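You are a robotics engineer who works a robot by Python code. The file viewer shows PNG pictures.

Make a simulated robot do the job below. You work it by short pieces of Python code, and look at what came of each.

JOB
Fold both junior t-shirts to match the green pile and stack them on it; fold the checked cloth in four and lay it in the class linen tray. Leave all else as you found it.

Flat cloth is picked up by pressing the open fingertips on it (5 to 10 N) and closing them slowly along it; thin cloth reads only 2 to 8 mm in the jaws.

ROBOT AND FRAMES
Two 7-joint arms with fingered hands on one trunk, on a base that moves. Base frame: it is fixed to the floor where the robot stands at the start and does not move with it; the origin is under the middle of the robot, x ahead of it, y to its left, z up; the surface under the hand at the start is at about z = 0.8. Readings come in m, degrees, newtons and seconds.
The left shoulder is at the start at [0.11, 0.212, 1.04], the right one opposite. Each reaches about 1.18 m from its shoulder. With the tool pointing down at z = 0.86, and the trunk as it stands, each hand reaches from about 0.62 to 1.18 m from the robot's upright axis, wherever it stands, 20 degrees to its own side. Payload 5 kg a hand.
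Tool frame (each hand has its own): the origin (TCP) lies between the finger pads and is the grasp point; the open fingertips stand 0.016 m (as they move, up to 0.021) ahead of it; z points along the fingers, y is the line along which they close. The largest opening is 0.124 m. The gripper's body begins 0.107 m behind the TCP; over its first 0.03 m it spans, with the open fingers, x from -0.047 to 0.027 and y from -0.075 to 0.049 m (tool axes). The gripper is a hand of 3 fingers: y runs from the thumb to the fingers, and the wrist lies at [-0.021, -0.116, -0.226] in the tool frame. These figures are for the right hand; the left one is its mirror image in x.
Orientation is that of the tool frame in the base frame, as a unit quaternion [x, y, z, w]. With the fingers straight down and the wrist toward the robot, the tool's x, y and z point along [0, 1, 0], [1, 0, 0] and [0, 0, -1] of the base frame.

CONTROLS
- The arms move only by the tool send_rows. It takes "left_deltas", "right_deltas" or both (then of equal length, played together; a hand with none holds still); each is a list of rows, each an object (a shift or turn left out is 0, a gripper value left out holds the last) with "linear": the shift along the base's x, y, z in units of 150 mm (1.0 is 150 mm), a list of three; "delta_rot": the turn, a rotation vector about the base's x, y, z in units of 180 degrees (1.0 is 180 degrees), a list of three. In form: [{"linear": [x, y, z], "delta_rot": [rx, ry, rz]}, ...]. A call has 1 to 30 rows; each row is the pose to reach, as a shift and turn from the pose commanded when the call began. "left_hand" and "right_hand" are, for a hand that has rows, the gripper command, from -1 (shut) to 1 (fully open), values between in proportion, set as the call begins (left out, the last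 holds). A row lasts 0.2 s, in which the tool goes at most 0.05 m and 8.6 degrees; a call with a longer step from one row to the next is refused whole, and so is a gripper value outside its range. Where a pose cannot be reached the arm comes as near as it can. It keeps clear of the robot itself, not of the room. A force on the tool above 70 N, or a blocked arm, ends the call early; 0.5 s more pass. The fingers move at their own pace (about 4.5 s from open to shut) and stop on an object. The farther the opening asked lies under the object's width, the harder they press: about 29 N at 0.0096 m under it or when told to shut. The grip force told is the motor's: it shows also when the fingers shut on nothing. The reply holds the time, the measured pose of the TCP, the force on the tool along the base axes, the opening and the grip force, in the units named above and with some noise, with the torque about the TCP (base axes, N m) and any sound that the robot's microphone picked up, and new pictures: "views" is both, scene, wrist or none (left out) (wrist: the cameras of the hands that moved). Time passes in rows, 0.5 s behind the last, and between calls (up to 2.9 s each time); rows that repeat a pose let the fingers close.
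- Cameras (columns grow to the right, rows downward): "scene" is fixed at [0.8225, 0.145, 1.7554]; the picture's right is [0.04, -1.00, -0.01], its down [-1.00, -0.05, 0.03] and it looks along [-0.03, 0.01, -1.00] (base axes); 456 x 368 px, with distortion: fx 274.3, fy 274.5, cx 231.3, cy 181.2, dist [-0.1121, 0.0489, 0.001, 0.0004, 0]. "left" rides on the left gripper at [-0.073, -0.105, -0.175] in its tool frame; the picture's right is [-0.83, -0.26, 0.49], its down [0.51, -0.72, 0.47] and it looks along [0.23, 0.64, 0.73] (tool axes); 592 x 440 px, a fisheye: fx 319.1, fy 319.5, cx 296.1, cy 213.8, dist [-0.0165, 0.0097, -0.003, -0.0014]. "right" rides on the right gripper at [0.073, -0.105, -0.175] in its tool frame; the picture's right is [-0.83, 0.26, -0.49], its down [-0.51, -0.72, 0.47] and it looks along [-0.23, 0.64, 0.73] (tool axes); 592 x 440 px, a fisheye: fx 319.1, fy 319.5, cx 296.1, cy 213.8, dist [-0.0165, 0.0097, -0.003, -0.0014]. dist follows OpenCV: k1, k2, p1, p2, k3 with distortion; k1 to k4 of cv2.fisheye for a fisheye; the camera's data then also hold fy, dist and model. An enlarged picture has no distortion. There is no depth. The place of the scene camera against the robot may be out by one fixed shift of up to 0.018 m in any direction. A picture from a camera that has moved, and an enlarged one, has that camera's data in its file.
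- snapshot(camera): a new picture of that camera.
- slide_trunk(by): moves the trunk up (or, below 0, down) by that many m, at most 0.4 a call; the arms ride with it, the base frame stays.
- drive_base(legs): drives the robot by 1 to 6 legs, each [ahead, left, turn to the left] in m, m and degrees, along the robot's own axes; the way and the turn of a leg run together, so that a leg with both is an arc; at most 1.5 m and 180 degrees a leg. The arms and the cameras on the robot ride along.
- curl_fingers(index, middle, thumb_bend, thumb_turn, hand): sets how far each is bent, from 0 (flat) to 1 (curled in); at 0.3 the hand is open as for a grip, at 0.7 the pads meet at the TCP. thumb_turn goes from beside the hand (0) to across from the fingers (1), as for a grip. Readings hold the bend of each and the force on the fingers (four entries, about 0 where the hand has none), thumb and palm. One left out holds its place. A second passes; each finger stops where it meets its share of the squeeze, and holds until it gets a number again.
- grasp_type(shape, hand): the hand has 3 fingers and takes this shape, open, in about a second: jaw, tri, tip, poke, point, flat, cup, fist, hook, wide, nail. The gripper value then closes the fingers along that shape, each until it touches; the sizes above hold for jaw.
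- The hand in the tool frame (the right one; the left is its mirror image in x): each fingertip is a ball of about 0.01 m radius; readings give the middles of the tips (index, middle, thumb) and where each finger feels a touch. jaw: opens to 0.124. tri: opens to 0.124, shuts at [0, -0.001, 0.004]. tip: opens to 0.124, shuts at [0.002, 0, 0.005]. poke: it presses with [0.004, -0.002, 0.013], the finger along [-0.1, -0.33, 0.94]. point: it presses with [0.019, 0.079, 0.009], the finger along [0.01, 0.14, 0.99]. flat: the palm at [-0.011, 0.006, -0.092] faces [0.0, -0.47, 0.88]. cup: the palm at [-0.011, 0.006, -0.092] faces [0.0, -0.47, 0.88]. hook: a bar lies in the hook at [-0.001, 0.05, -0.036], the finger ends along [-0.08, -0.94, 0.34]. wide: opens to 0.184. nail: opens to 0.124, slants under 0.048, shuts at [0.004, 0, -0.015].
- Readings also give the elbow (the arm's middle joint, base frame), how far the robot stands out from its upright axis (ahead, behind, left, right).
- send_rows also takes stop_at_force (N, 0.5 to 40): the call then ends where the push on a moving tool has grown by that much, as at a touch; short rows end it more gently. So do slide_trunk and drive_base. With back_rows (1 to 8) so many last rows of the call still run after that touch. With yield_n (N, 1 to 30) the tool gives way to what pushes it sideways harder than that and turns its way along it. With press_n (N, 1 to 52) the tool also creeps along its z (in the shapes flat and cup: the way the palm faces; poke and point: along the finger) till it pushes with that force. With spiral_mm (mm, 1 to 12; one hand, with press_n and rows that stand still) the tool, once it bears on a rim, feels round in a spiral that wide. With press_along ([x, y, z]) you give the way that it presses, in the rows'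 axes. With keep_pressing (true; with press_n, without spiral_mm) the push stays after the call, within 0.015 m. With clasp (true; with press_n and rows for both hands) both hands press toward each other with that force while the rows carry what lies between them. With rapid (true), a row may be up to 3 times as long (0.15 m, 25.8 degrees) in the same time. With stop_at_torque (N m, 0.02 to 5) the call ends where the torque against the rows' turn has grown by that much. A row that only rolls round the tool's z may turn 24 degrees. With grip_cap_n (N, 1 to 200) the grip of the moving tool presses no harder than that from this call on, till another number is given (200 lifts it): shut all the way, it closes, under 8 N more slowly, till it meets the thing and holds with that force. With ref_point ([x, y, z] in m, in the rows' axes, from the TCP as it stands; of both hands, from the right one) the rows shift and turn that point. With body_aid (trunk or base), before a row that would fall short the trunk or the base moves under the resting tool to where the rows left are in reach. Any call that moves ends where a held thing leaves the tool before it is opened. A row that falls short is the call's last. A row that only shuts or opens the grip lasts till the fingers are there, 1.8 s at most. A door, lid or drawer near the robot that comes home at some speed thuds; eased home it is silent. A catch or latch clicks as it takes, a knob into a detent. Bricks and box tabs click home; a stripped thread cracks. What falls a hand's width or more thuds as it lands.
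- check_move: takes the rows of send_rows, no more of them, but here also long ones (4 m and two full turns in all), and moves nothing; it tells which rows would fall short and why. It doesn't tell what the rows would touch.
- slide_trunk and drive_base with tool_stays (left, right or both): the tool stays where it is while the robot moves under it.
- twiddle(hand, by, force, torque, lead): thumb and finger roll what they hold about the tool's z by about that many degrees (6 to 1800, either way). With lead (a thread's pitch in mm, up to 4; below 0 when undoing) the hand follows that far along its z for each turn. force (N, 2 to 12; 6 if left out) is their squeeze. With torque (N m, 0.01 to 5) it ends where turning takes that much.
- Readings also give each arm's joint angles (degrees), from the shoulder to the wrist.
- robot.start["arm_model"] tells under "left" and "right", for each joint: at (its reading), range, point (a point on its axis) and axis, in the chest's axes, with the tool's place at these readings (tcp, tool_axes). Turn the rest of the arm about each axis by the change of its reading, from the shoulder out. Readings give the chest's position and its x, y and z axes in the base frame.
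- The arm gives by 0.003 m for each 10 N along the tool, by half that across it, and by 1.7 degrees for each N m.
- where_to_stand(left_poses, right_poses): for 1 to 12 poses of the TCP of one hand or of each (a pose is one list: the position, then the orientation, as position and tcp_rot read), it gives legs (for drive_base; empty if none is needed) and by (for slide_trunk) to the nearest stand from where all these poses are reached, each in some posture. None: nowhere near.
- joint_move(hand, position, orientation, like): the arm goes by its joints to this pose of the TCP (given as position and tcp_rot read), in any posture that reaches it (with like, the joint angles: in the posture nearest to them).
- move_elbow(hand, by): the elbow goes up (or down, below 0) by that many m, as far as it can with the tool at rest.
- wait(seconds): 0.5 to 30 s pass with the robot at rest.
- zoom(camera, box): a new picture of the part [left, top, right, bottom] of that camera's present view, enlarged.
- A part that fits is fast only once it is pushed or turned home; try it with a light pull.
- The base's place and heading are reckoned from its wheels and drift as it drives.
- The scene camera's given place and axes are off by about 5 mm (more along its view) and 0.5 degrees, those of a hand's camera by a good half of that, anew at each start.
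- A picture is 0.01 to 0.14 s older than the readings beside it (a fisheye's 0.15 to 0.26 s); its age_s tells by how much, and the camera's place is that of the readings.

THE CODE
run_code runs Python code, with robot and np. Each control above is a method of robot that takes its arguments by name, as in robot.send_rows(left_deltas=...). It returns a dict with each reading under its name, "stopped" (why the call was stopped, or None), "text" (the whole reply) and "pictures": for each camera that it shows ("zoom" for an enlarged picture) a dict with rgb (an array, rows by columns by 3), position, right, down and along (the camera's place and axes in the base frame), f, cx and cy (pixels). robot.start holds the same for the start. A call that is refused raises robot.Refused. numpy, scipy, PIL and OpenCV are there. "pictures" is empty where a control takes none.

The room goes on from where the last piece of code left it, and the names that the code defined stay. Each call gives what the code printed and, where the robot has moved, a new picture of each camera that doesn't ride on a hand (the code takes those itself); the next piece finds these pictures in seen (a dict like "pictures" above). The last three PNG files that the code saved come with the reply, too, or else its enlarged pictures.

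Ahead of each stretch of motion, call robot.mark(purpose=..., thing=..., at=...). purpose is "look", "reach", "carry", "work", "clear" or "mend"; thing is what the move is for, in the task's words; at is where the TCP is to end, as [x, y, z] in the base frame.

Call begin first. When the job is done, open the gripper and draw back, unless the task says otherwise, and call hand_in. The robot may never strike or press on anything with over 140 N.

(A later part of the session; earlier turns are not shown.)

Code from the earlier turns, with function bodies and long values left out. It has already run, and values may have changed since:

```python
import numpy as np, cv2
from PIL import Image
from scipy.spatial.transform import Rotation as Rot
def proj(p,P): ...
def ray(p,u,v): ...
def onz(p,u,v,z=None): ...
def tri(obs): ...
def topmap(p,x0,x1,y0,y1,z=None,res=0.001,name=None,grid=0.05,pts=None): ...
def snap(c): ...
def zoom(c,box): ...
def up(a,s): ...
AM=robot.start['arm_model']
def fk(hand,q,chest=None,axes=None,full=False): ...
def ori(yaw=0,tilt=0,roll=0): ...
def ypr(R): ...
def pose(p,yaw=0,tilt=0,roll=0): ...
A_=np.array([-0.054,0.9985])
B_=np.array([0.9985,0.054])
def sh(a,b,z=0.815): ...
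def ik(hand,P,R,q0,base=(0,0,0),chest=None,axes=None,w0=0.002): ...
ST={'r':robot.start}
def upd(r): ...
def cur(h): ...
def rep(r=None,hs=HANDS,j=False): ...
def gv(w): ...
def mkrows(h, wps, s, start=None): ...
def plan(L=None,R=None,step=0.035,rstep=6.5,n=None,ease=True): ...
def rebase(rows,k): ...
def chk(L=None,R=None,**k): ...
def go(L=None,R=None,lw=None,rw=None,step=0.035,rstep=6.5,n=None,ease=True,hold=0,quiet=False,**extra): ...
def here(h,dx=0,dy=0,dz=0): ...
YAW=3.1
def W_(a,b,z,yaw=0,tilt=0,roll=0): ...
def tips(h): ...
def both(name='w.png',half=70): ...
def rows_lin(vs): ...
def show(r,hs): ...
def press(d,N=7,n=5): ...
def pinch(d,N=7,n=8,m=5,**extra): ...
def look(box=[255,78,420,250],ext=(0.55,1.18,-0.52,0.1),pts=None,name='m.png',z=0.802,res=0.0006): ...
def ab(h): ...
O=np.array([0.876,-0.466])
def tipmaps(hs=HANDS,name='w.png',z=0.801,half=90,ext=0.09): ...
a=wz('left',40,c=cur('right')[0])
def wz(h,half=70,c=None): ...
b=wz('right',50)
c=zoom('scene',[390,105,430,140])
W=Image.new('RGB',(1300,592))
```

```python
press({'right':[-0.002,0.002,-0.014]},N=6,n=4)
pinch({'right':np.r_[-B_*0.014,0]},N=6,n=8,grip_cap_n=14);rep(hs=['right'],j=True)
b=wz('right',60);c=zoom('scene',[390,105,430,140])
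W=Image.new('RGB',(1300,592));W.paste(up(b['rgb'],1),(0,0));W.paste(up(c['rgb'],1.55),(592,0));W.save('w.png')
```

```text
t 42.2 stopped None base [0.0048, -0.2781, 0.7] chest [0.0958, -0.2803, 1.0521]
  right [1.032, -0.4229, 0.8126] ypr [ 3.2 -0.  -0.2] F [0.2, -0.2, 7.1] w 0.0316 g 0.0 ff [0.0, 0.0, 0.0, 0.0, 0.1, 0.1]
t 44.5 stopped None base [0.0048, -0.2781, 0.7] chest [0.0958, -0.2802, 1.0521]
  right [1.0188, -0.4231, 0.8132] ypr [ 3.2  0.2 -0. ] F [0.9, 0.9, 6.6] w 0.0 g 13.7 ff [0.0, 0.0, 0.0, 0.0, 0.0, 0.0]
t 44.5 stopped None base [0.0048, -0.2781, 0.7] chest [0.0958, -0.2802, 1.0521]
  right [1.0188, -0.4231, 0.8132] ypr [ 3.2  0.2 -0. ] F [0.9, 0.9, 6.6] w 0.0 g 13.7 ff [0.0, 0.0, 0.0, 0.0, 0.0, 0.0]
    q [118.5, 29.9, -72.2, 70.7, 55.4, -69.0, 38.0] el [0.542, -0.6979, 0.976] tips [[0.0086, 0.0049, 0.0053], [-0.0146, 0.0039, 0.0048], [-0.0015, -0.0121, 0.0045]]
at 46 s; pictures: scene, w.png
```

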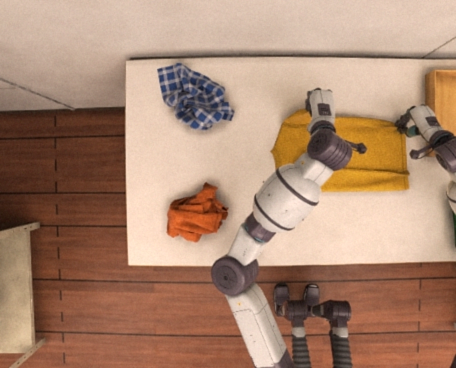

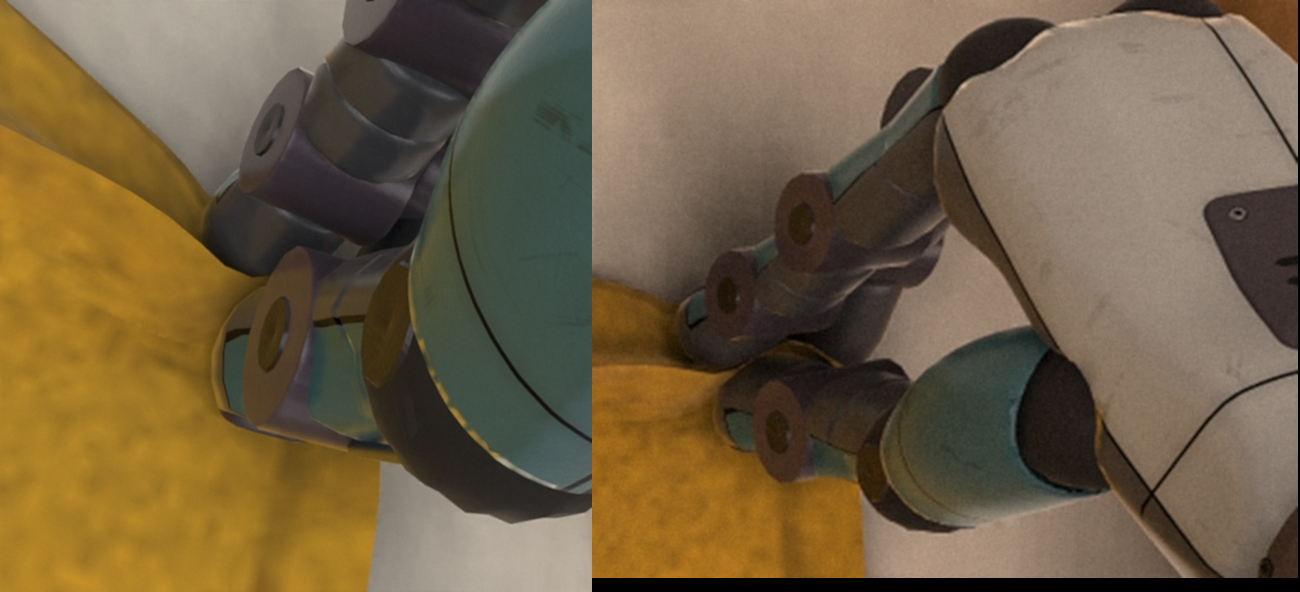

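```python
print(ab('left'),ab('right'))
robot.mark(purpose='work',thing='yellow t-shirt',at=list(sh(.034,.081,0.83)))
aL=0.372;aR=0.034
Lw=[W_(aL,.165,0.905,0,11),W_(aL,.11,0.928,0,18),W_(aL,.04,0.905,0,27),W_(aL,-.015,0.84,0,35)]
Rw=[W_(aR,.138,0.834,0,8),W_(aR,.12,0.85,0,17),W_(aR,.098,0.846,0,27),W_(aR,.083,0.83,0,35)]
chk(Lw,Rw)
go(Lw,Rw,step=0.018,rstep=4,hold=1)
a,b=both(half=150)
look(pts=[sh(a,b) for a,b in [(0,-.08),(.25,-.085),(.47,-.089),(0,.107),(.25,.102),(.47,.098)]]);
```

```text
[0.37432785 0.18337545 0.8913    ] [0.03512445 0.1449024  0.8132    ]
9 rows: every row is in reach
left fingertips at the last pose, as now bent (base frame): [[0.849, -0.106, 0.838], [0.846, -0.08, 0.838], [0.837, -0.095, 0.833]]
right fingertips at the last pose, as now bent (base frame): [[0.964, -0.42, 0.824], [0.963, -0.443, 0.824], [0.949, -0.43, 0.816]]
t 50.8 stopped None base [0.0048, -0.2781, 0.7] chest [0.0965, -0.2804, 1.0521]
  left [0.8417, -0.096, 0.8394] ypr [ 3.  35.   0.3] F [0.8, -0.3, -0.1] w 0.0 g 29.3 ff [0.1, 0.1, 0.1, 0.0, 0.0, 0.0]
  right [0.9562, -0.428, 0.8263] ypr [ 3.2 34.6 -0.1] F [-0.3, 0.5, 0.0] w 0.0 g 13.6 ff [0.0, 0.0, 0.0, 0.0, 0.0, 0.0]
  > left joints allow a turn about the tool's z of: [260.0, -60.0]
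  > right joints allow a turn about the tool's z of: [90.0, -50.0]
at 54 s; pictures: scene, w.png, m.png
```

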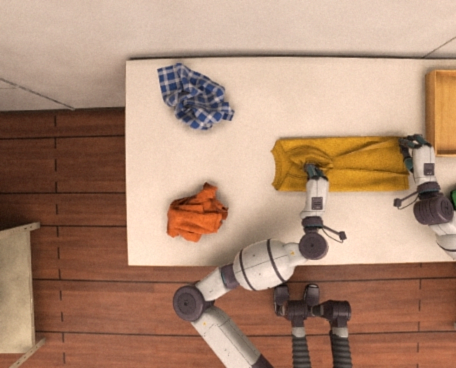

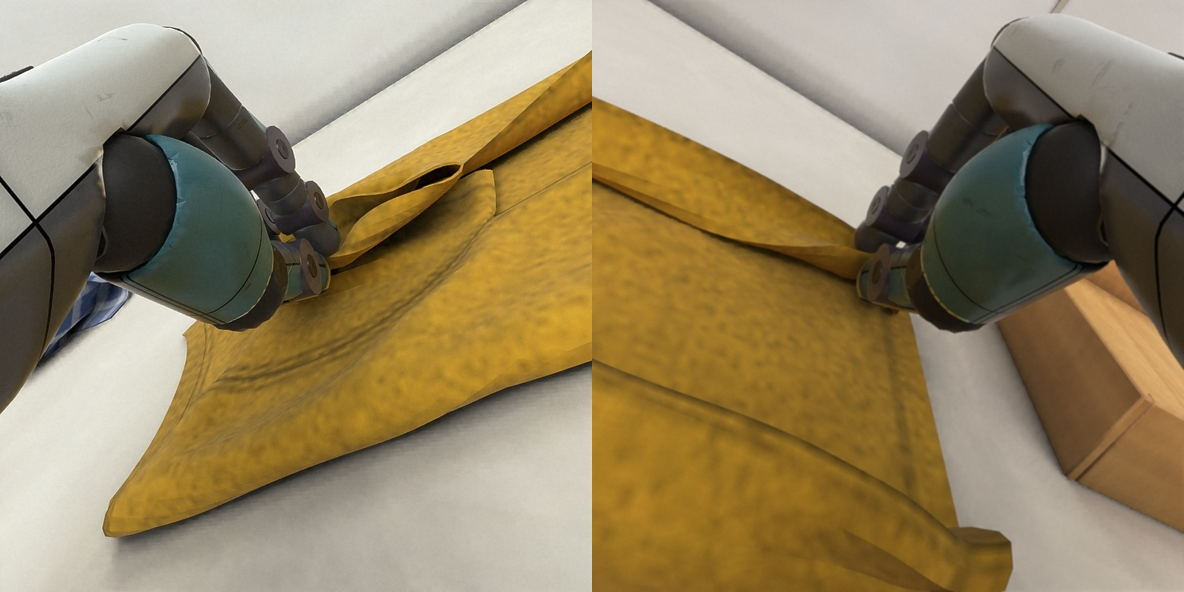

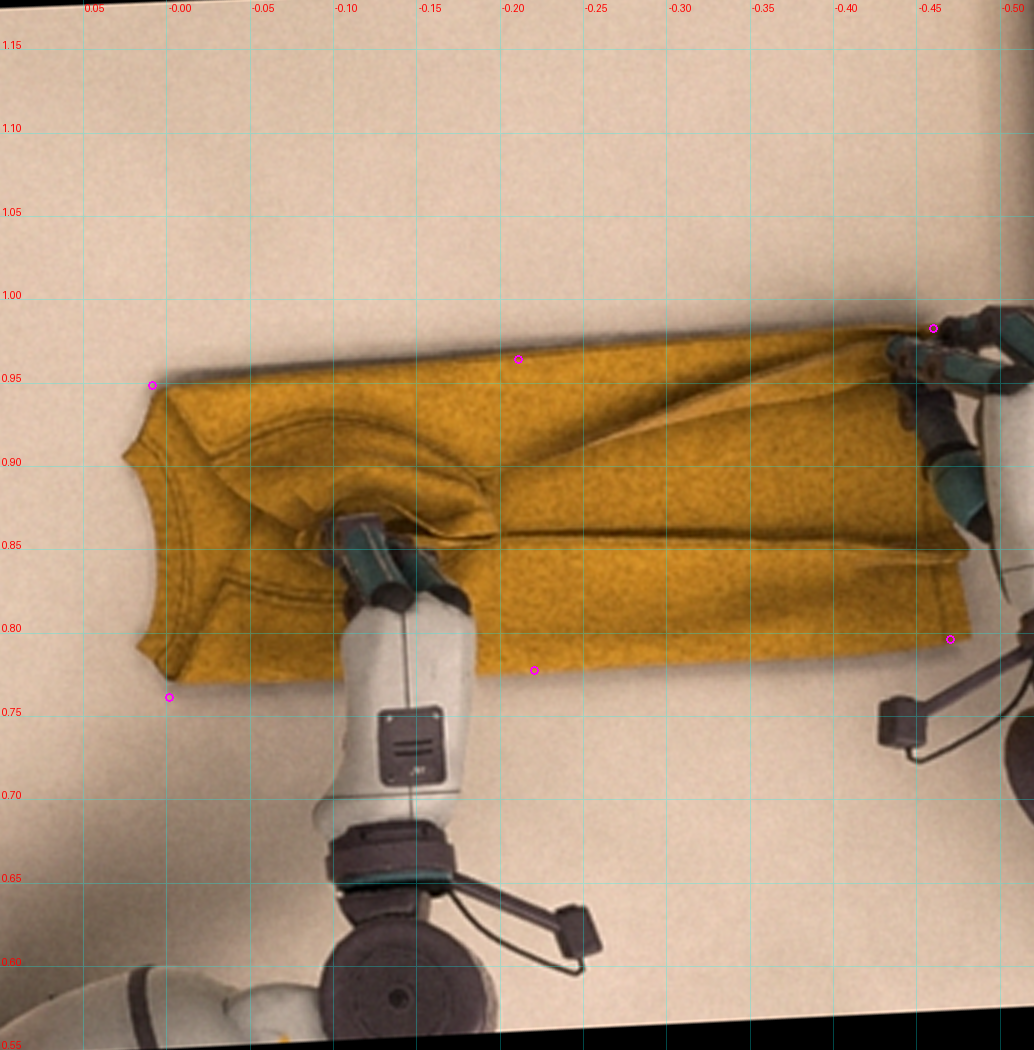

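```python
robot.mark(purpose='clear',thing='yellow t-shirt',at=list(sh(.034,0.0,0.88)))
go([W_(aL,-.012,0.844,0,30)],[W_(aR,.078,0.834,0,28)],lw=0.034,rw=0.034,n=3,hold=2,quiet=True)
Lw=[W_(aL,-.045,0.84,0,12),W_(aL-.005,-.075,0.845,-3,5),W_(aL-.06,-.085,0.90,-22,0)]
Rw=[W_(aR,.05,0.829,0,10),W_(aR,.018,0.832,3,3),W_(aR,.01,0.89,22,0)]
go(Lw,Rw,step=0.022)
a,b=both(half=190)
look(pts=[sh(a,b) for a,b in [(0,-.08),(.25,-.085),(.47,-.089),(0,.107),(.25,.102),(.47,.098)]]);
```

```text
t 57.9 stopped None base [0.0048, -0.2781, 0.7] chest [0.0963, -0.2804, 1.0524]
  left [0.7746, -0.159, 0.8995] ypr [-18.8   0.1   0.2] F [0.1, 0.0, 0.0] w 0.035 g 0.2 ff [0.0, 0.1, 0.1, 0.0, 0.2, 0.0]
  right [0.884, -0.4312, 0.8895] ypr [25.1  0.1 -0.1] F [0.1, 0.0, -0.2] w 0.0355 g 0.0 ff [0.0, 0.0, 0.0, 0.1, 0.2, 0.1]
  > left joints allow a turn about the tool's z of: [200.0, -150.0]
  > right joints allow a turn about the tool's z of: [170.0, -160.0]
at 58 s; pictures: scene, w.png, m.png
```

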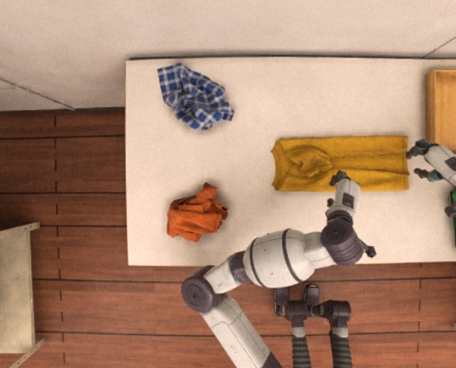

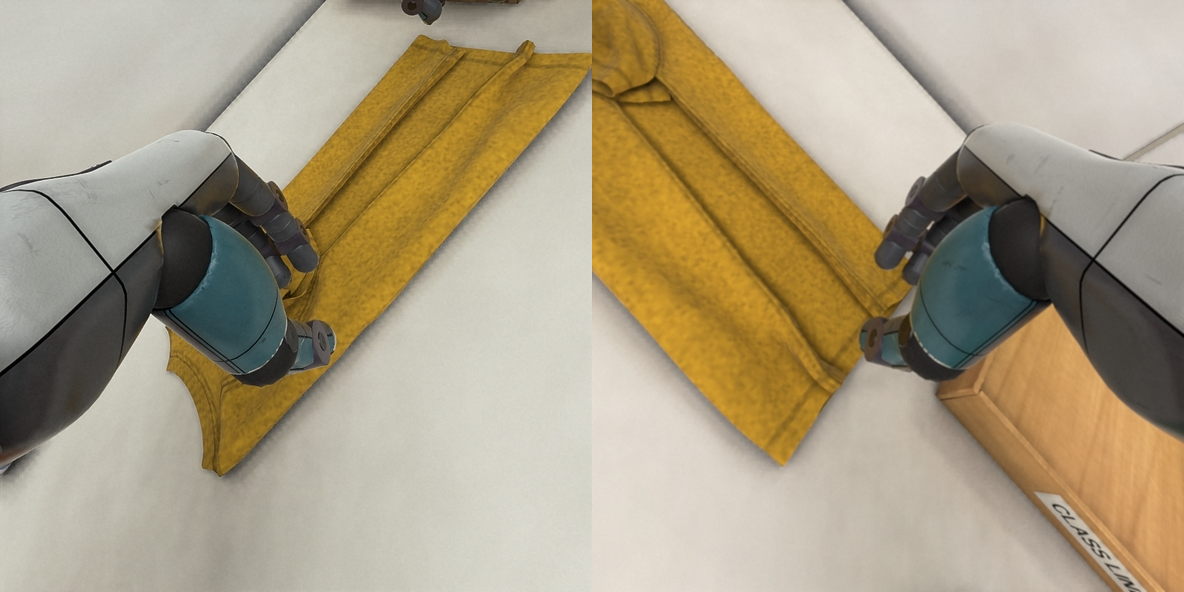

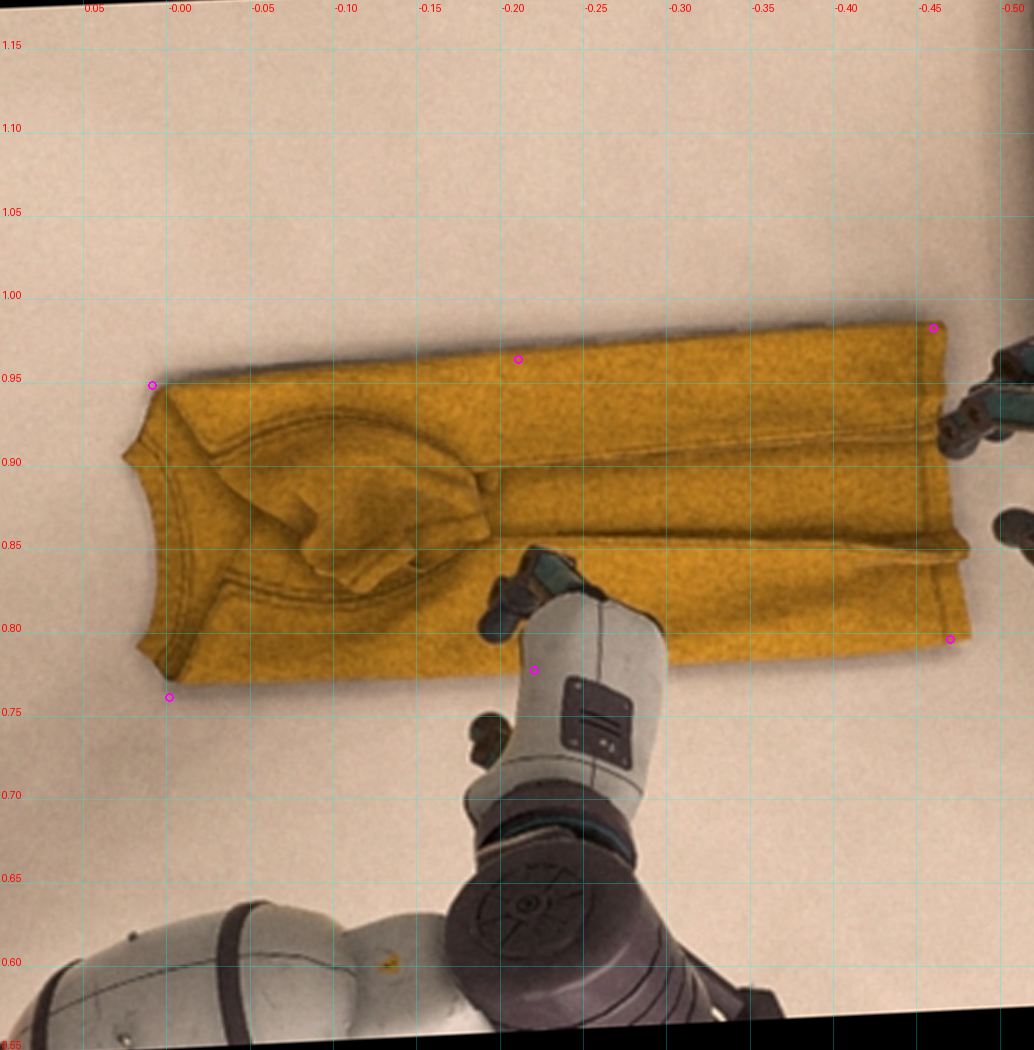

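```python
def frame(o,yaw):
    global O,YAW,A_,B_
    O=np.array(o,float);YAW=yaw;c,s=np.cos(np.radians(yaw)),np.sin(np.radians(yaw));B_=np.array([c,s]);A_=np.array([-s,c])
frame((0.892,-0.465),3.8)
Lw=[W_(.12,-.075,0.90,-65),W_(.03,-.066,0.868,-88),W_(.022,-.066,0.842,-90)]
Rw=[W_(.03,.035,0.89,65),W_(.026,.06,0.865,88),W_(.024,.062,0.842,90)]
chk(Lw,Rw)
robot.mark(purpose='reach',thing='yellow t-shirt',at=list(sh(.024,.062,0.815)))
go(Lw,Rw,step=0.03,hold=1);rep(j=True)
tipmaps(z=0.806)
```

```text
14 rows: every row is in reach
left fingertips at the last pose, as now bent (base frame): [[0.818, -0.475, 0.837], [0.841, -0.472, 0.837], [0.823, -0.419, 0.839]]
right fingertips at the last pose, as now bent (base frame): [[0.943, -0.412, 0.837], [0.966, -0.41, 0.837], [0.954, -0.465, 0.839]]
t 61.3 stopped None base [0.0048, -0.2781, 0.7] chest [0.0963, -0.2803, 1.0519]
  left [0.8245, -0.4475, 0.8421] ypr [-86.3  -0.2  -0.5] F [0.4, 0.2, 0.1] w 0.035 g 0.1 ff [0.0, 0.1, 0.1, 0.0, 0.0, 0.0]
  right [0.9526, -0.4369, 0.8422] ypr [93.7 -0.2  0.2] F [0.1, 0.1, 0.2] w 0.0355 g 0.0 ff [0.1, 0.0, 0.0, 0.0, 0.1, 0.0]
  > left joints allow a turn about the tool's z of: [80.0, -100.0]
  > right joints allow a turn about the tool's z of: [70.0, -30.0]
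t 61.3 stopped None base [0.0048, -0.2781, 0.7] chest [0.0963, -0.2803, 1.0519]
  left [0.8245, -0.4475, 0.8421] ypr [-86.3  -0.2  -0.5] F [0.4, 0.2, 0.1] w 0.035 g 0.1 ff [0.0, 0.1, 0.1, 0.0, 0.0, 0.0]
    q [111.4, 10.0, -57.8, 74.5, 83.4, -80.2, -29.8] el [0.5709, -0.0121, 0.918] tips [[-0.0083, 0.0273, 0.0057], [0.015, 0.0263, 0.0056], [0.0001, -0.0276, 0.0031]]
  right [0.9526, -0.4369, 0.8422] ypr [93.7 -0.2  0.2] F [0.1, 0.1, 0.2] w 0.0355 g 0.0 ff [0.1, 0.0, 0.0, 0.0, 0.1, 0.0]
    q [120.0, 24.8, -62.6, 47.6, 103.2, -90.7, -70.6] el [0.5601, -0.6602, 0.99] tips [[0.0076, 0.0256, 0.0038], [-0.0149, 0.0256, 0.0045], [0.0004, -0.0278, 0.0031]]
at 61 s; pictures: scene, w.png
```

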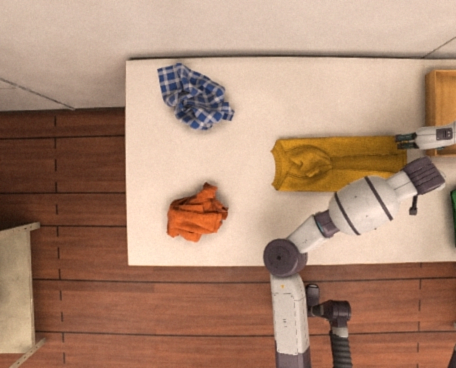

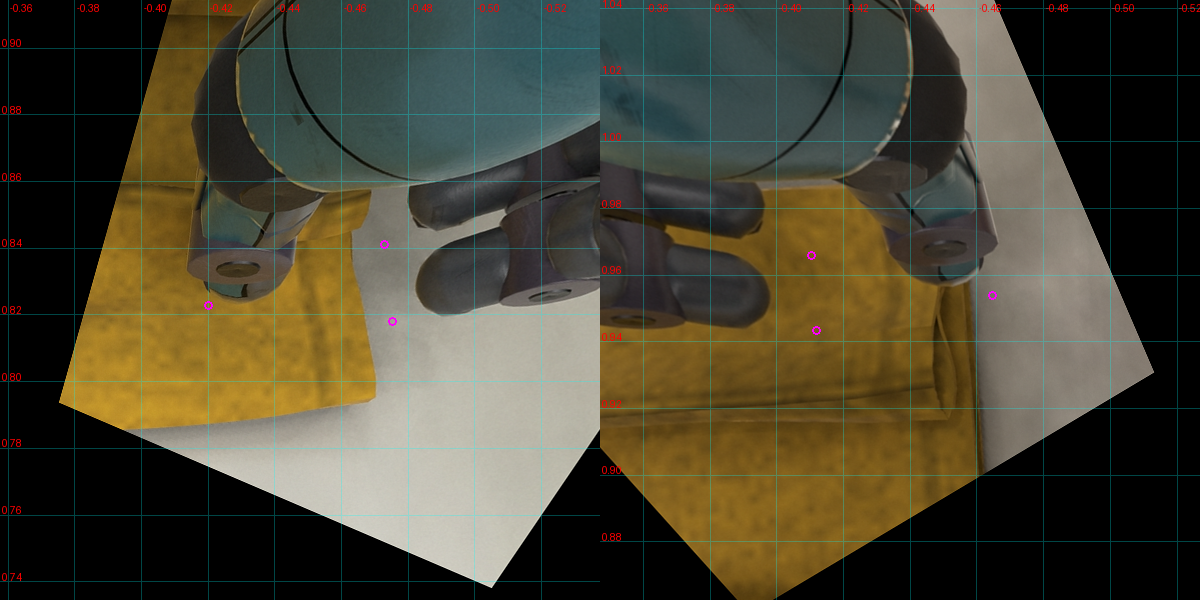

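```python
press({'left':[0.0,0.006,-0.022],'right':[0.0,0.005,-0.022]},N=7,n=5)
pinch({'left':np.r_[A_*0.015,0],'right':np.r_[A_*0.019,0]},N=7,n=9,m=6,grip_cap_n=15);rep(j=True)
both(half=80);print(ab('left'),ab('right'))
```

```text
t 62.8 stopped None base [0.0048, -0.2781, 0.7] chest [0.0951, -0.2802, 1.052]
  left [0.8234, -0.441, 0.8146] ypr [-86.4  -0.4  -0.2] F [0.7, 0.1, 6.9] w 0.032 g 0.0 ff [0.0, 0.0, 0.0, 0.0, 0.1, 0.0]
  right [0.9522, -0.4321, 0.8138] ypr [93.6  0.1 -0. ] F [1.0, -0.9, 6.9] w 0.0351 g 0.1 ff [0.0, 0.0, 0.0, 0.1, 0.1, 0.1]
t 65.1 stopped None base [0.0048, -0.2781, 0.7] chest [0.0949, -0.2802, 1.052]
  left [0.8227, -0.4258, 0.8154] ypr [-86.4  -0.2  -0.2] F [0.7, 0.8, 7.2] w 0.0 g 15.0 ff [0.0, 0.0, 0.0, 0.1, 0.1, 0.0]
  right [0.9502, -0.4122, 0.8138] ypr [93.7 -0.1  0.1] F [-1.1, -0.6, 6.2] w 0.0 g 15.1 ff [0.0, 0.0, 0.1, 0.1, 0.1, 0.0]
t 65.1 stopped None base [0.0048, -0.2781, 0.7] chest [0.0949, -0.2802, 1.052]
  left [0.8227, -0.4258, 0.8154] ypr [-86.4  -0.2  -0.2] F [0.7, 0.8, 7.2] w 0.0 g 15.0 ff [0.0, 0.0, 0.0, 0.1, 0.1, 0.0]
    q [108.8, 12.2, -57.6, 76.5, 82.7, -79.6, -31.2] el [0.563, 0.0061, 0.8981] tips [[-0.0076, 0.0061, 0.0051], [0.0155, 0.007, 0.0057], [0.0004, -0.0152, 0.0047]]
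  right [0.9502, -0.4122, 0.8138] ypr [93.7 -0.1  0.1] F [-1.1, -0.6, 6.2] w 0.0 g 15.1 ff [0.0, 0.0, 0.1, 0.1, 0.1, 0.0]
    q [117.6, 23.7, -62.0, 48.9, 101.6, -88.5, -69.7] el [0.5611, -0.652, 0.9711] tips [[0.0075, 0.0033, 0.0052], [-0.0164, 0.005, 0.0041], [-0.0011, -0.017, 0.0054]]
[ 0.0437066 -0.0665497  0.8154   ] [0.04882678 0.06157131 0.8138    ]
at 65 s; pictures: scene, w.png
```

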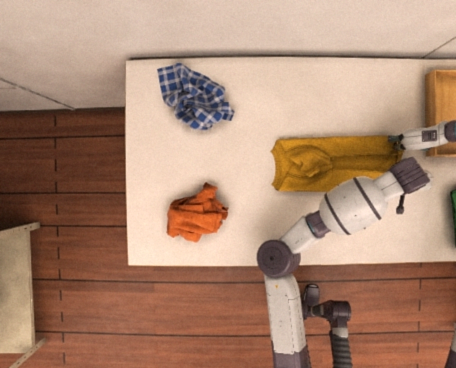

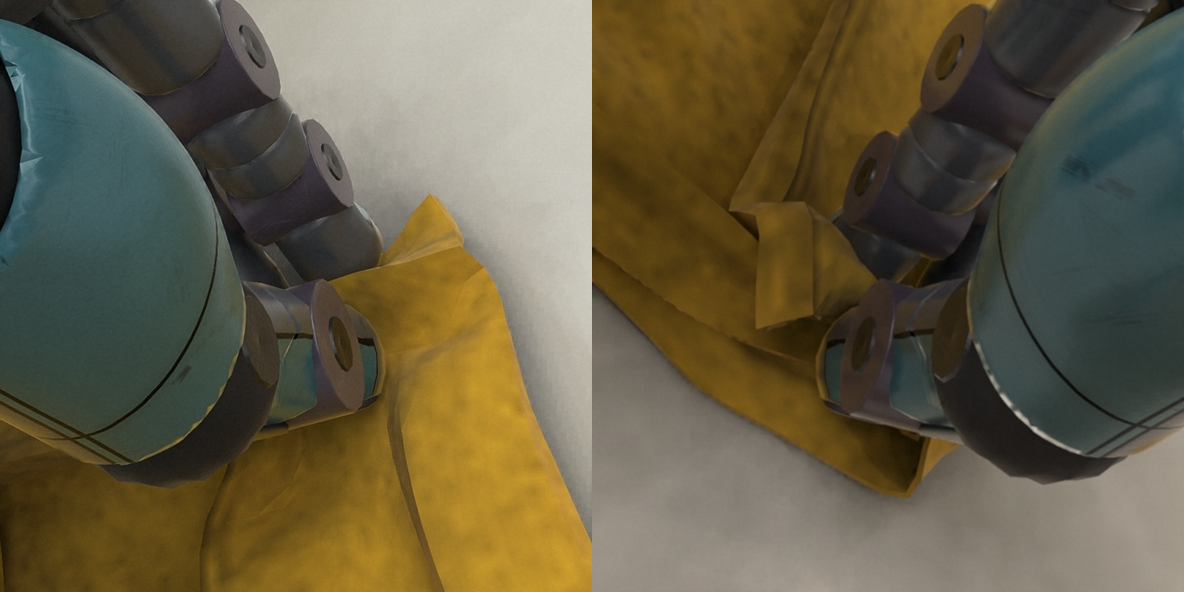

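```python
robot.mark(purpose='work',thing='yellow t-shirt',at=list(sh(.42,.06,0.84)))
bL,bR=-0.0665,0.0615
def hf(a,z,t,da=0.004): return W_(a,bL,z,-90,t),W_(a+da,bR,z,90,-t*0.75)
P=[hf(.06,.85,2),hf(.12,.925,7),hf(.22,.975,14)]
P2=[hf(.32,.955,21),hf(.39,.90,27),hf(.42,.845,30)]
chk([p[0] for p in P+P2],[p[1] for p in P+P2])
go([p[0] for p in P],[p[1] for p in P],step=0.022)
both(half=200)
```

```text
18 rows: right hand would fall short: row 14, 15, 16, 17, 18 (row 14: the arm is stretched; short by 0.01 m and 0.0 degrees; no clear posture reaches the last pose from here; it does with the base 0.1 m ahead and 0.0 to the left and the trunk moved by -0.15; with body_aid the robot looks for a place from which the rows are in reach)
left fingertips at the last pose, as now bent (base frame): [[0.791, -0.059, 0.839], [0.814, -0.059, 0.839], [0.798, -0.04, 0.829]]
right fingertips at the last pose, as now bent (base frame): [[0.918, -0.038, 0.834], [0.942, -0.035, 0.835], [0.928, -0.056, 0.842]]
t 68.5 stopped None base [0.0048, -0.2781, 0.7] chest [0.096, -0.2803, 1.0532]
  left [0.8118, -0.2502, 0.9707] ypr [-85.8  14.    0.1] F [0.8, 0.0, -0.2] w 0.0 g 15.1 ff [0.1, 0.0, 0.0, 0.0, 0.0, 0.0]
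  right [0.9394, -0.2383, 0.9707] ypr [ 93.7 -10.6  -0.1] F [-0.6, 0.5, -0.2] w 0.0 g 14.8 ff [0.1, 0.0, 0.0, 0.0, 0.1, 0.0]
  > left joints allow a turn about the tool's z of: [90.0, -120.0]
  > right joints allow a turn about the tool's z of: [80.0, -10.0]
at 70 s; pictures: scene, w.png
```

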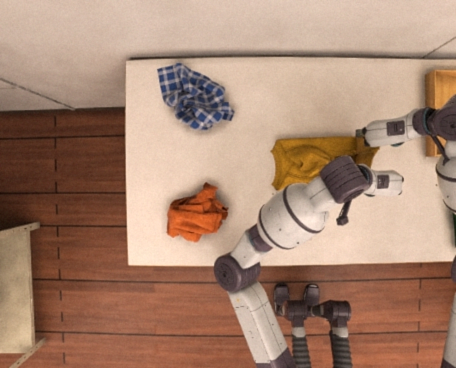

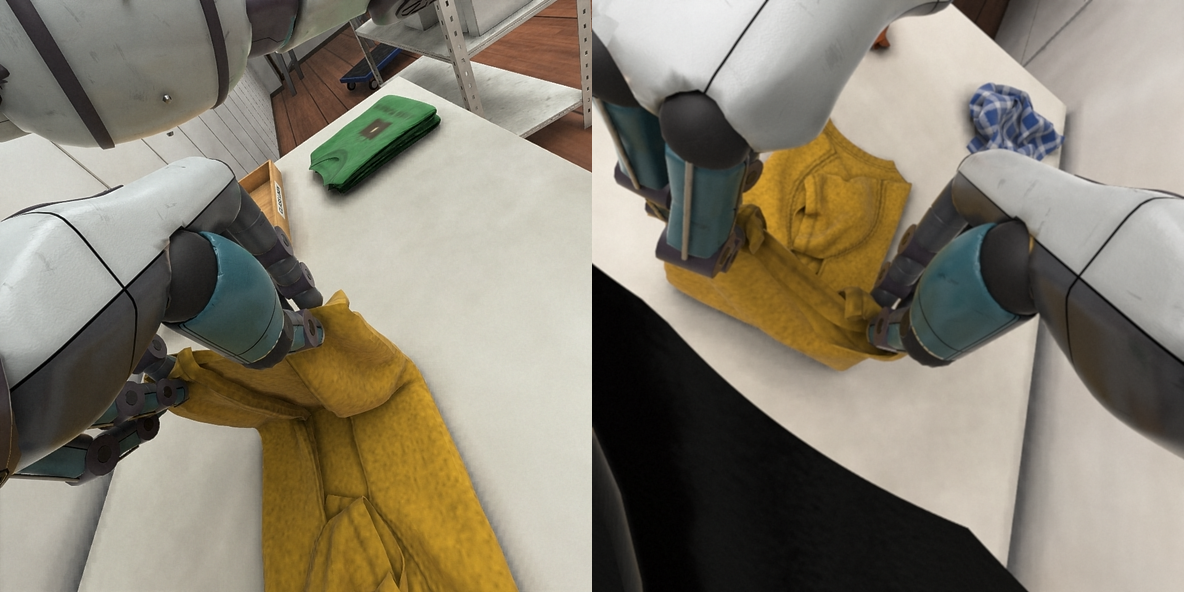

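```python
def hf(a,z,t,tr,yr): return W_(a,bL,z,-90,t),W_(a+0.004,bR,z,yr,tr)
P2=[hf(.32,.953,21,-10,86),hf(.385,.90,27,-10,82),hf(.415,.845,30,-10,80)]
r=chk([p[0] for p in P2],[p[1] for p in P2])
if 'every row is in reach' in r['text']:
    go([p[0] for p in P2],[p[1] for p in P2],step=0.022,hold=1)
    both(half=200)
    look(pts=[sh(a,b) for a,b in [(.245,-.095),(.245,.095),(.47,-.095),(.47,.095)]]);
```

```text
9 rows: every row is in reach
left fingertips at the last pose, as now bent (base frame): [[0.792, -0.065, 0.843], [0.815, -0.062, 0.844], [0.798, -0.045, 0.834]]
right fingertips at the last pose, as now bent (base frame): [[0.919, -0.039, 0.839], [0.941, -0.039, 0.84], [0.925, -0.059, 0.844]]
t 72.3 stopped stopped in row 9 (left hand): the arm was blocked; the commanded pose is now the measured one base [0.0048, -0.2782, 0.7] chest [0.0966, -0.2805, 1.0509]
  left [0.8026, -0.1261, 0.9411] ypr [-86.   23.    0.1] F [0.4, 0.2, -0.1] w 0.0 g 15.2 ff [0.0, 0.0, 0.0, 0.0, 0.0, 0.0]
  right [0.9297, -0.1143, 0.9392] ypr [ 88.6 -10.3   0.4] F [-0.1, 0.2, -0.4] w 0.0 g 14.6 ff [0.2, 0.0, 0.1, 0.0, 0.0, 0.0]
  > left joints allow a turn about the tool's z of: [120.0, -240.0]
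  > right joints allow a turn about the tool's z of: [80.0, -10.0]
  > the left forearm leant on something, up to 28 N
  > stops so far: 1
  > stopped in row 9 (left hand): the arm was blocked; the commanded pose is now the measured one
at 73 s; pictures: scene, w.png, m.png
```

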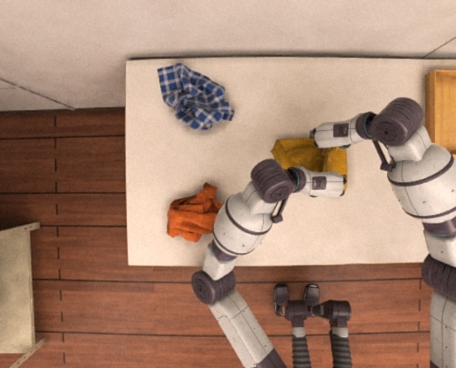

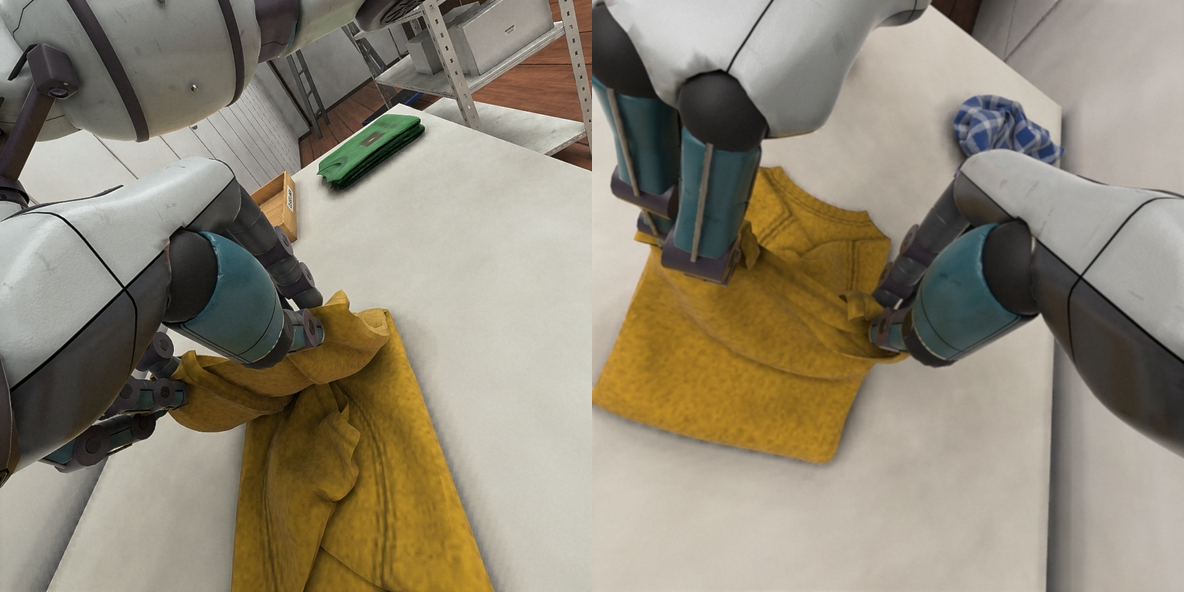

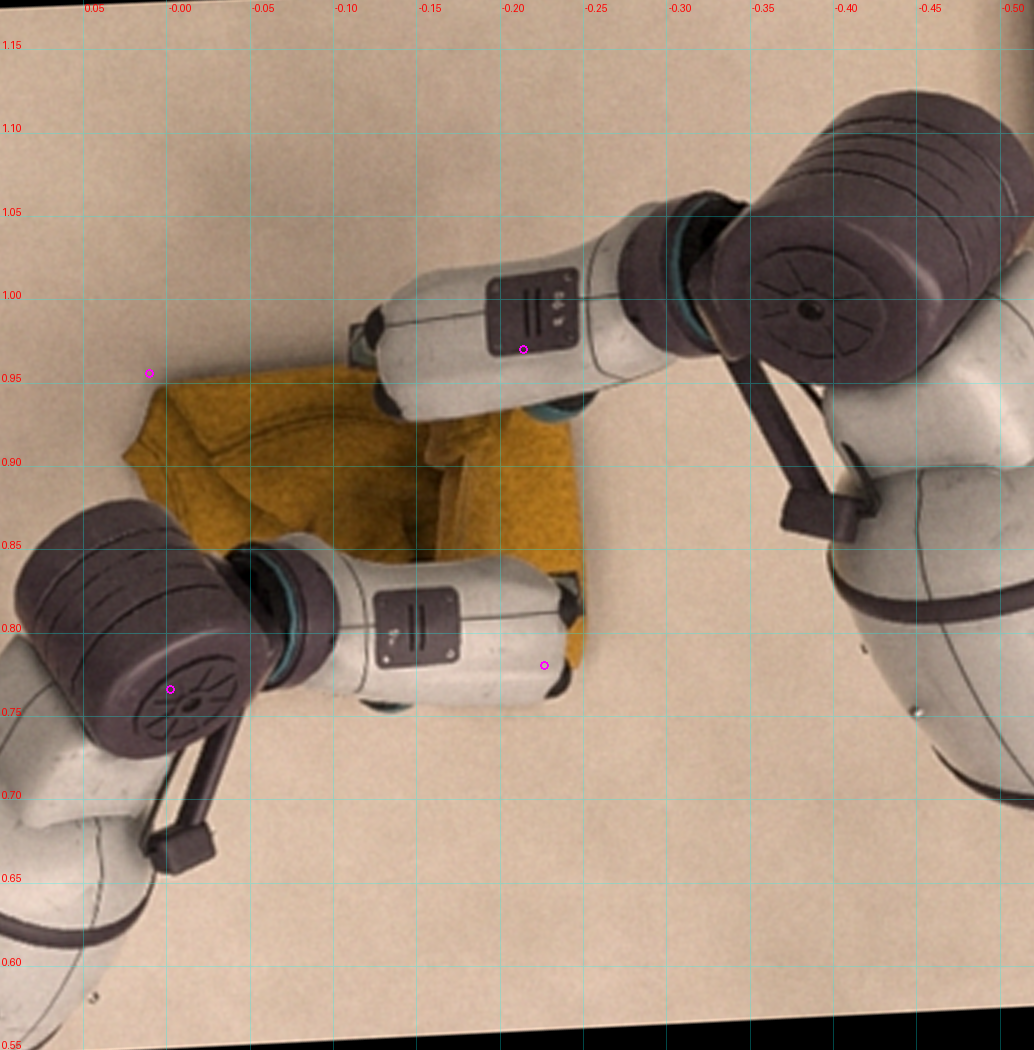

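```python
rep(j=True)
def fkn(h,q=None): s=ST['r'];return fk(h,s[h+'_joint angles'] if q is None else q,s['chest position'],s['chest axes'],True)
print(fkn('left')[2].round(3))
def simarm(h,X,q=None):
    q=np.array(ST['r'][h+'_joint angles'] if q is None else q,float);rg=np.array(AM[h]['range']);out=[]
    for x in X:
        R=ori(*x[3:])
        for it in range(12):
            P,T,pts,ax=fkn(h,q)
            J=np.vstack([np.cross(ax,P-pts).T,ax.T]);e=np.r_[x[:3]-P,(R*Rot.from_matrix(T).inv()).as_rotvec()]
            q=np.clip(q+np.degrees(J.T@np.linalg.solve(J@J.T+1e-4*np.eye(6),e)),rg[:,0],rg[:,1])
        out.append((q.copy(),pts[3].copy(),np.linalg.norm(e[:3]),pts[5].copy()))
    return out
X=plan([p[0] for p in P2[1:]],None)['left'][1]
for q,el,e,w in simarm('left',X): print(q.round(0),el.round(3),round(e,4))
z=zoom('scene',[150,170,270,320]);up(z['rgb'],2).save('z1.png')
```

```text
t 72.3 stopped stopped in row 9 (left hand): the arm was blocked; the commanded pose is now the measured one base [0.0048, -0.2782, 0.7] chest [0.0966, -0.2805, 1.0509]
  left [0.8026, -0.1261, 0.9411] ypr [-86.   23.    0.1] F [0.4, 0.2, -0.1] w 0.0 g 15.2 ff [0.0, 0.0, 0.0, 0.0, 0.0, 0.0]
    q [98.9, 38.2, -32.0, 87.3, 108.0, -84.4, -45.6] el [0.4609, 0.2151, 0.873] tips [[-0.0067, 0.0074, 0.0063], [0.0164, 0.0065, 0.005], [0.001, -0.014, 0.0037]]
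  right [0.9297, -0.1143, 0.9392] ypr [ 88.6 -10.3   0.4] F [-0.1, 0.2, -0.4] w 0.0 g 14.6 ff [0.2, 0.0, 0.1, 0.0, 0.0, 0.0]
    q [134.2, -3.8, -76.0, 33.4, 102.4, -85.3, -49.8] el [0.585, -0.4229, 1.0942] tips [[0.0066, 0.0049, 0.0049], [-0.0148, 0.0061, 0.0047], [-0.0014, -0.0167, 0.0037]]
[[ 0.111 -0.152  1.038]
 [ 0.111 -0.069  1.038]
 [ 0.208  0.021  0.983]
 [ 0.461  0.215  0.873]
 [ 0.588  0.184  0.937]
 [ 0.81   0.069  1.104]
 [ 0.813  0.022  1.076]]
[ 97.  39. -31.  87. 109. -84. -48.] [0.45  0.222 0.864] 0.0
[ 94.  40. -29.  86. 111. -84. -51.] [0.436 0.231 0.851] 0.0
[ 91.  41. -28.  85. 113. -84. -54.] [0.422 0.237 0.839] 0.0
[ 88.  42. -27.  85. 114. -83. -58.] [0.41  0.241 0.827] 0.0
[ 87.  42. -26.  84. 114. -83. -60.] [0.402 0.242 0.818] 0.0
at 73 s; pictures: z1.png
```

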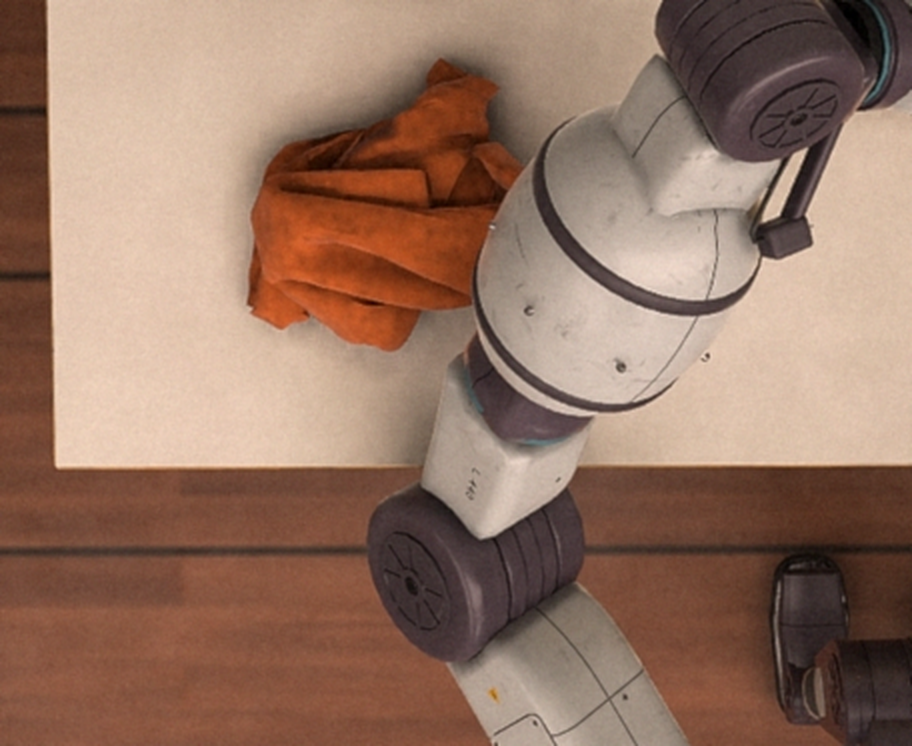

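```python
robot.mark(purpose='mend',thing='yellow t-shirt',at=list(cur('left')[0]))
r=upd(robot.move_elbow(hand='left',by=0.16));show(r,['left']);rep(hs=['left'],j=True)
def chk(L=None,R=None,**k):
    out=plan(L,R,**k);kw={};ok=True
    for h,(rows,X) in out.items():
        idx=np.unique(np.linspace(0,len(rows)-1,min(30,len(rows))).round().astype(int));kw[h+'_deltas']=[rows[i] for i in idx]
        S=simarm(h,X);el=np.array([s[1] for s in S]);wr=np.array([s[3] for s in S]);i=el[:,2].argmin()
        print(h,'lowest elbow',el[i].round(3),'last',el[-1].round(3),'q',S[-1][0].round(0),'lowest wrist %.3f'%wr[:,2].min(),'err %.3f'%max(s[2] for s in S))
        if el[i,2]<0.905 and el[i,0]>0.3: ok=False
    r=robot.check_move(**kw);print(len(rows),'rows:',r['text'].split('\n')[0] if 'every row' in r['text'] else r['text'])
    return ok and 'every row is in reach' in r['text']
if chk([p[0] for p in P2[1:]],[p[1] for p in P2[1:]]):
    robot.mark(purpose='work',thing='yellow t-shirt',at=list(sh(.42,.06,0.845)))
    go([p[0] for p in P2[1:]],[p[1] for p in P2[1:]],step=0.022,hold=1);rep(j=True)
    both(half=200)
    look(pts=[sh(a,b) for a,b in [(.245,-.095),(.245,.095),(.47,-.095),(.47,.095)]]);
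```

```text
t 74.6 stopped None base [0.0048, -0.2782, 0.7] chest [0.0965, -0.2804, 1.0504]
  left [0.8022, -0.1263, 0.9416] ypr [-86.   23.    0.1] F [0.6, 0.3, -0.1] w 0.0 g 15.0 ff [0.0, 0.0, 0.0, 0.0, 0.0, 0.0]
  > stops so far: 1
t 74.6 stopped None base [0.0048, -0.2782, 0.7] chest [0.0965, -0.2804, 1.0504]
  left [0.8022, -0.1263, 0.9416] ypr [-86.   23.    0.1] F [0.6, 0.3, -0.1] w 0.0 g 15.0 ff [0.0, 0.0, 0.0, 0.0, 0.0, 0.0]
    q [125.5, 51.8, -77.5, 87.4, 136.6, -63.3, -59.1] el [0.4319, 0.2878, 1.0278] tips [[-0.0067, 0.0074, 0.0063], [0.0164, 0.0065, 0.005], [0.001, -0.014, 0.0037]]
left lowest elbow [0.391 0.315 0.972] last [0.391 0.315 0.972] q [114.  57. -74.  84. 145. -64. -76.] lowest wrist 0.982 err 0.000
right lowest elbow [ 0.579 -0.375  1.047] last [ 0.579 -0.375  1.047] q [129. -10. -79.  31.  99. -77. -45.] lowest wrist 1.087 err 0.000
5 rows: every row is in reach
t 76.9 stopped None base [0.0048, -0.2782, 0.7] chest [0.0967, -0.2805, 1.0509]
  left [0.7991, -0.0555, 0.845] ypr [-86.3  29.8  -0. ] F [0.4, 0.1, 0.1] w 0.0 g 15.0 ff [0.1, 0.0, 0.1, 0.0, 0.1, 0.0]
  right [0.9261, -0.0432, 0.8449] ypr [ 83.9 -10.1   0. ] F [-0.1, 0.1, 0.0] w 0.0 g 14.7 ff [0.1, 0.1, 0.1, 0.0, 0.1, 0.0]
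  > left joints allow a turn about the tool's z of: [120.0, -250.0]
  > right joints allow a turn about the tool's z of: [120.0, 0.0]
  > stops so far: 1
t 76.9 stopped None base [0.0048, -0.2782, 0.7] chest [0.0967, -0.2805, 1.0509]
  left [0.7991, -0.0555, 0.845] ypr [-86.3  29.8  -0. ] F [0.4, 0.1, 0.1] w 0.0 g 15.0 ff [0.1, 0.0, 0.1, 0.0, 0.1, 0.0]
    q [113.6, 56.8, -74.4, 83.7, 144.7, -64.5, -75.7] el [0.3919, 0.315, 0.972] tips [[-0.0067, 0.0074, 0.0063], [0.0164, 0.0065, 0.005], [0.001, -0.014, 0.0037]]
  right [0.9261, -0.0432, 0.8449] ypr [ 83.9 -10.1   0. ] F [-0.1, 0.1, 0.0] w 0.0 g 14.7 ff [0.1, 0.1, 0.1, 0.0, 0.1, 0.0]
    q [129.4, -9.7, -80.8, 30.0, 101.5, -76.1, -45.6] el [0.579, -0.3729, 1.0511] tips [[0.0066, 0.0049, 0.0049], [-0.0148, 0.0061, 0.0047], [-0.0008, -0.0152, 0.004]]
at 77 s; pictures: scene, w.png, m.png
```

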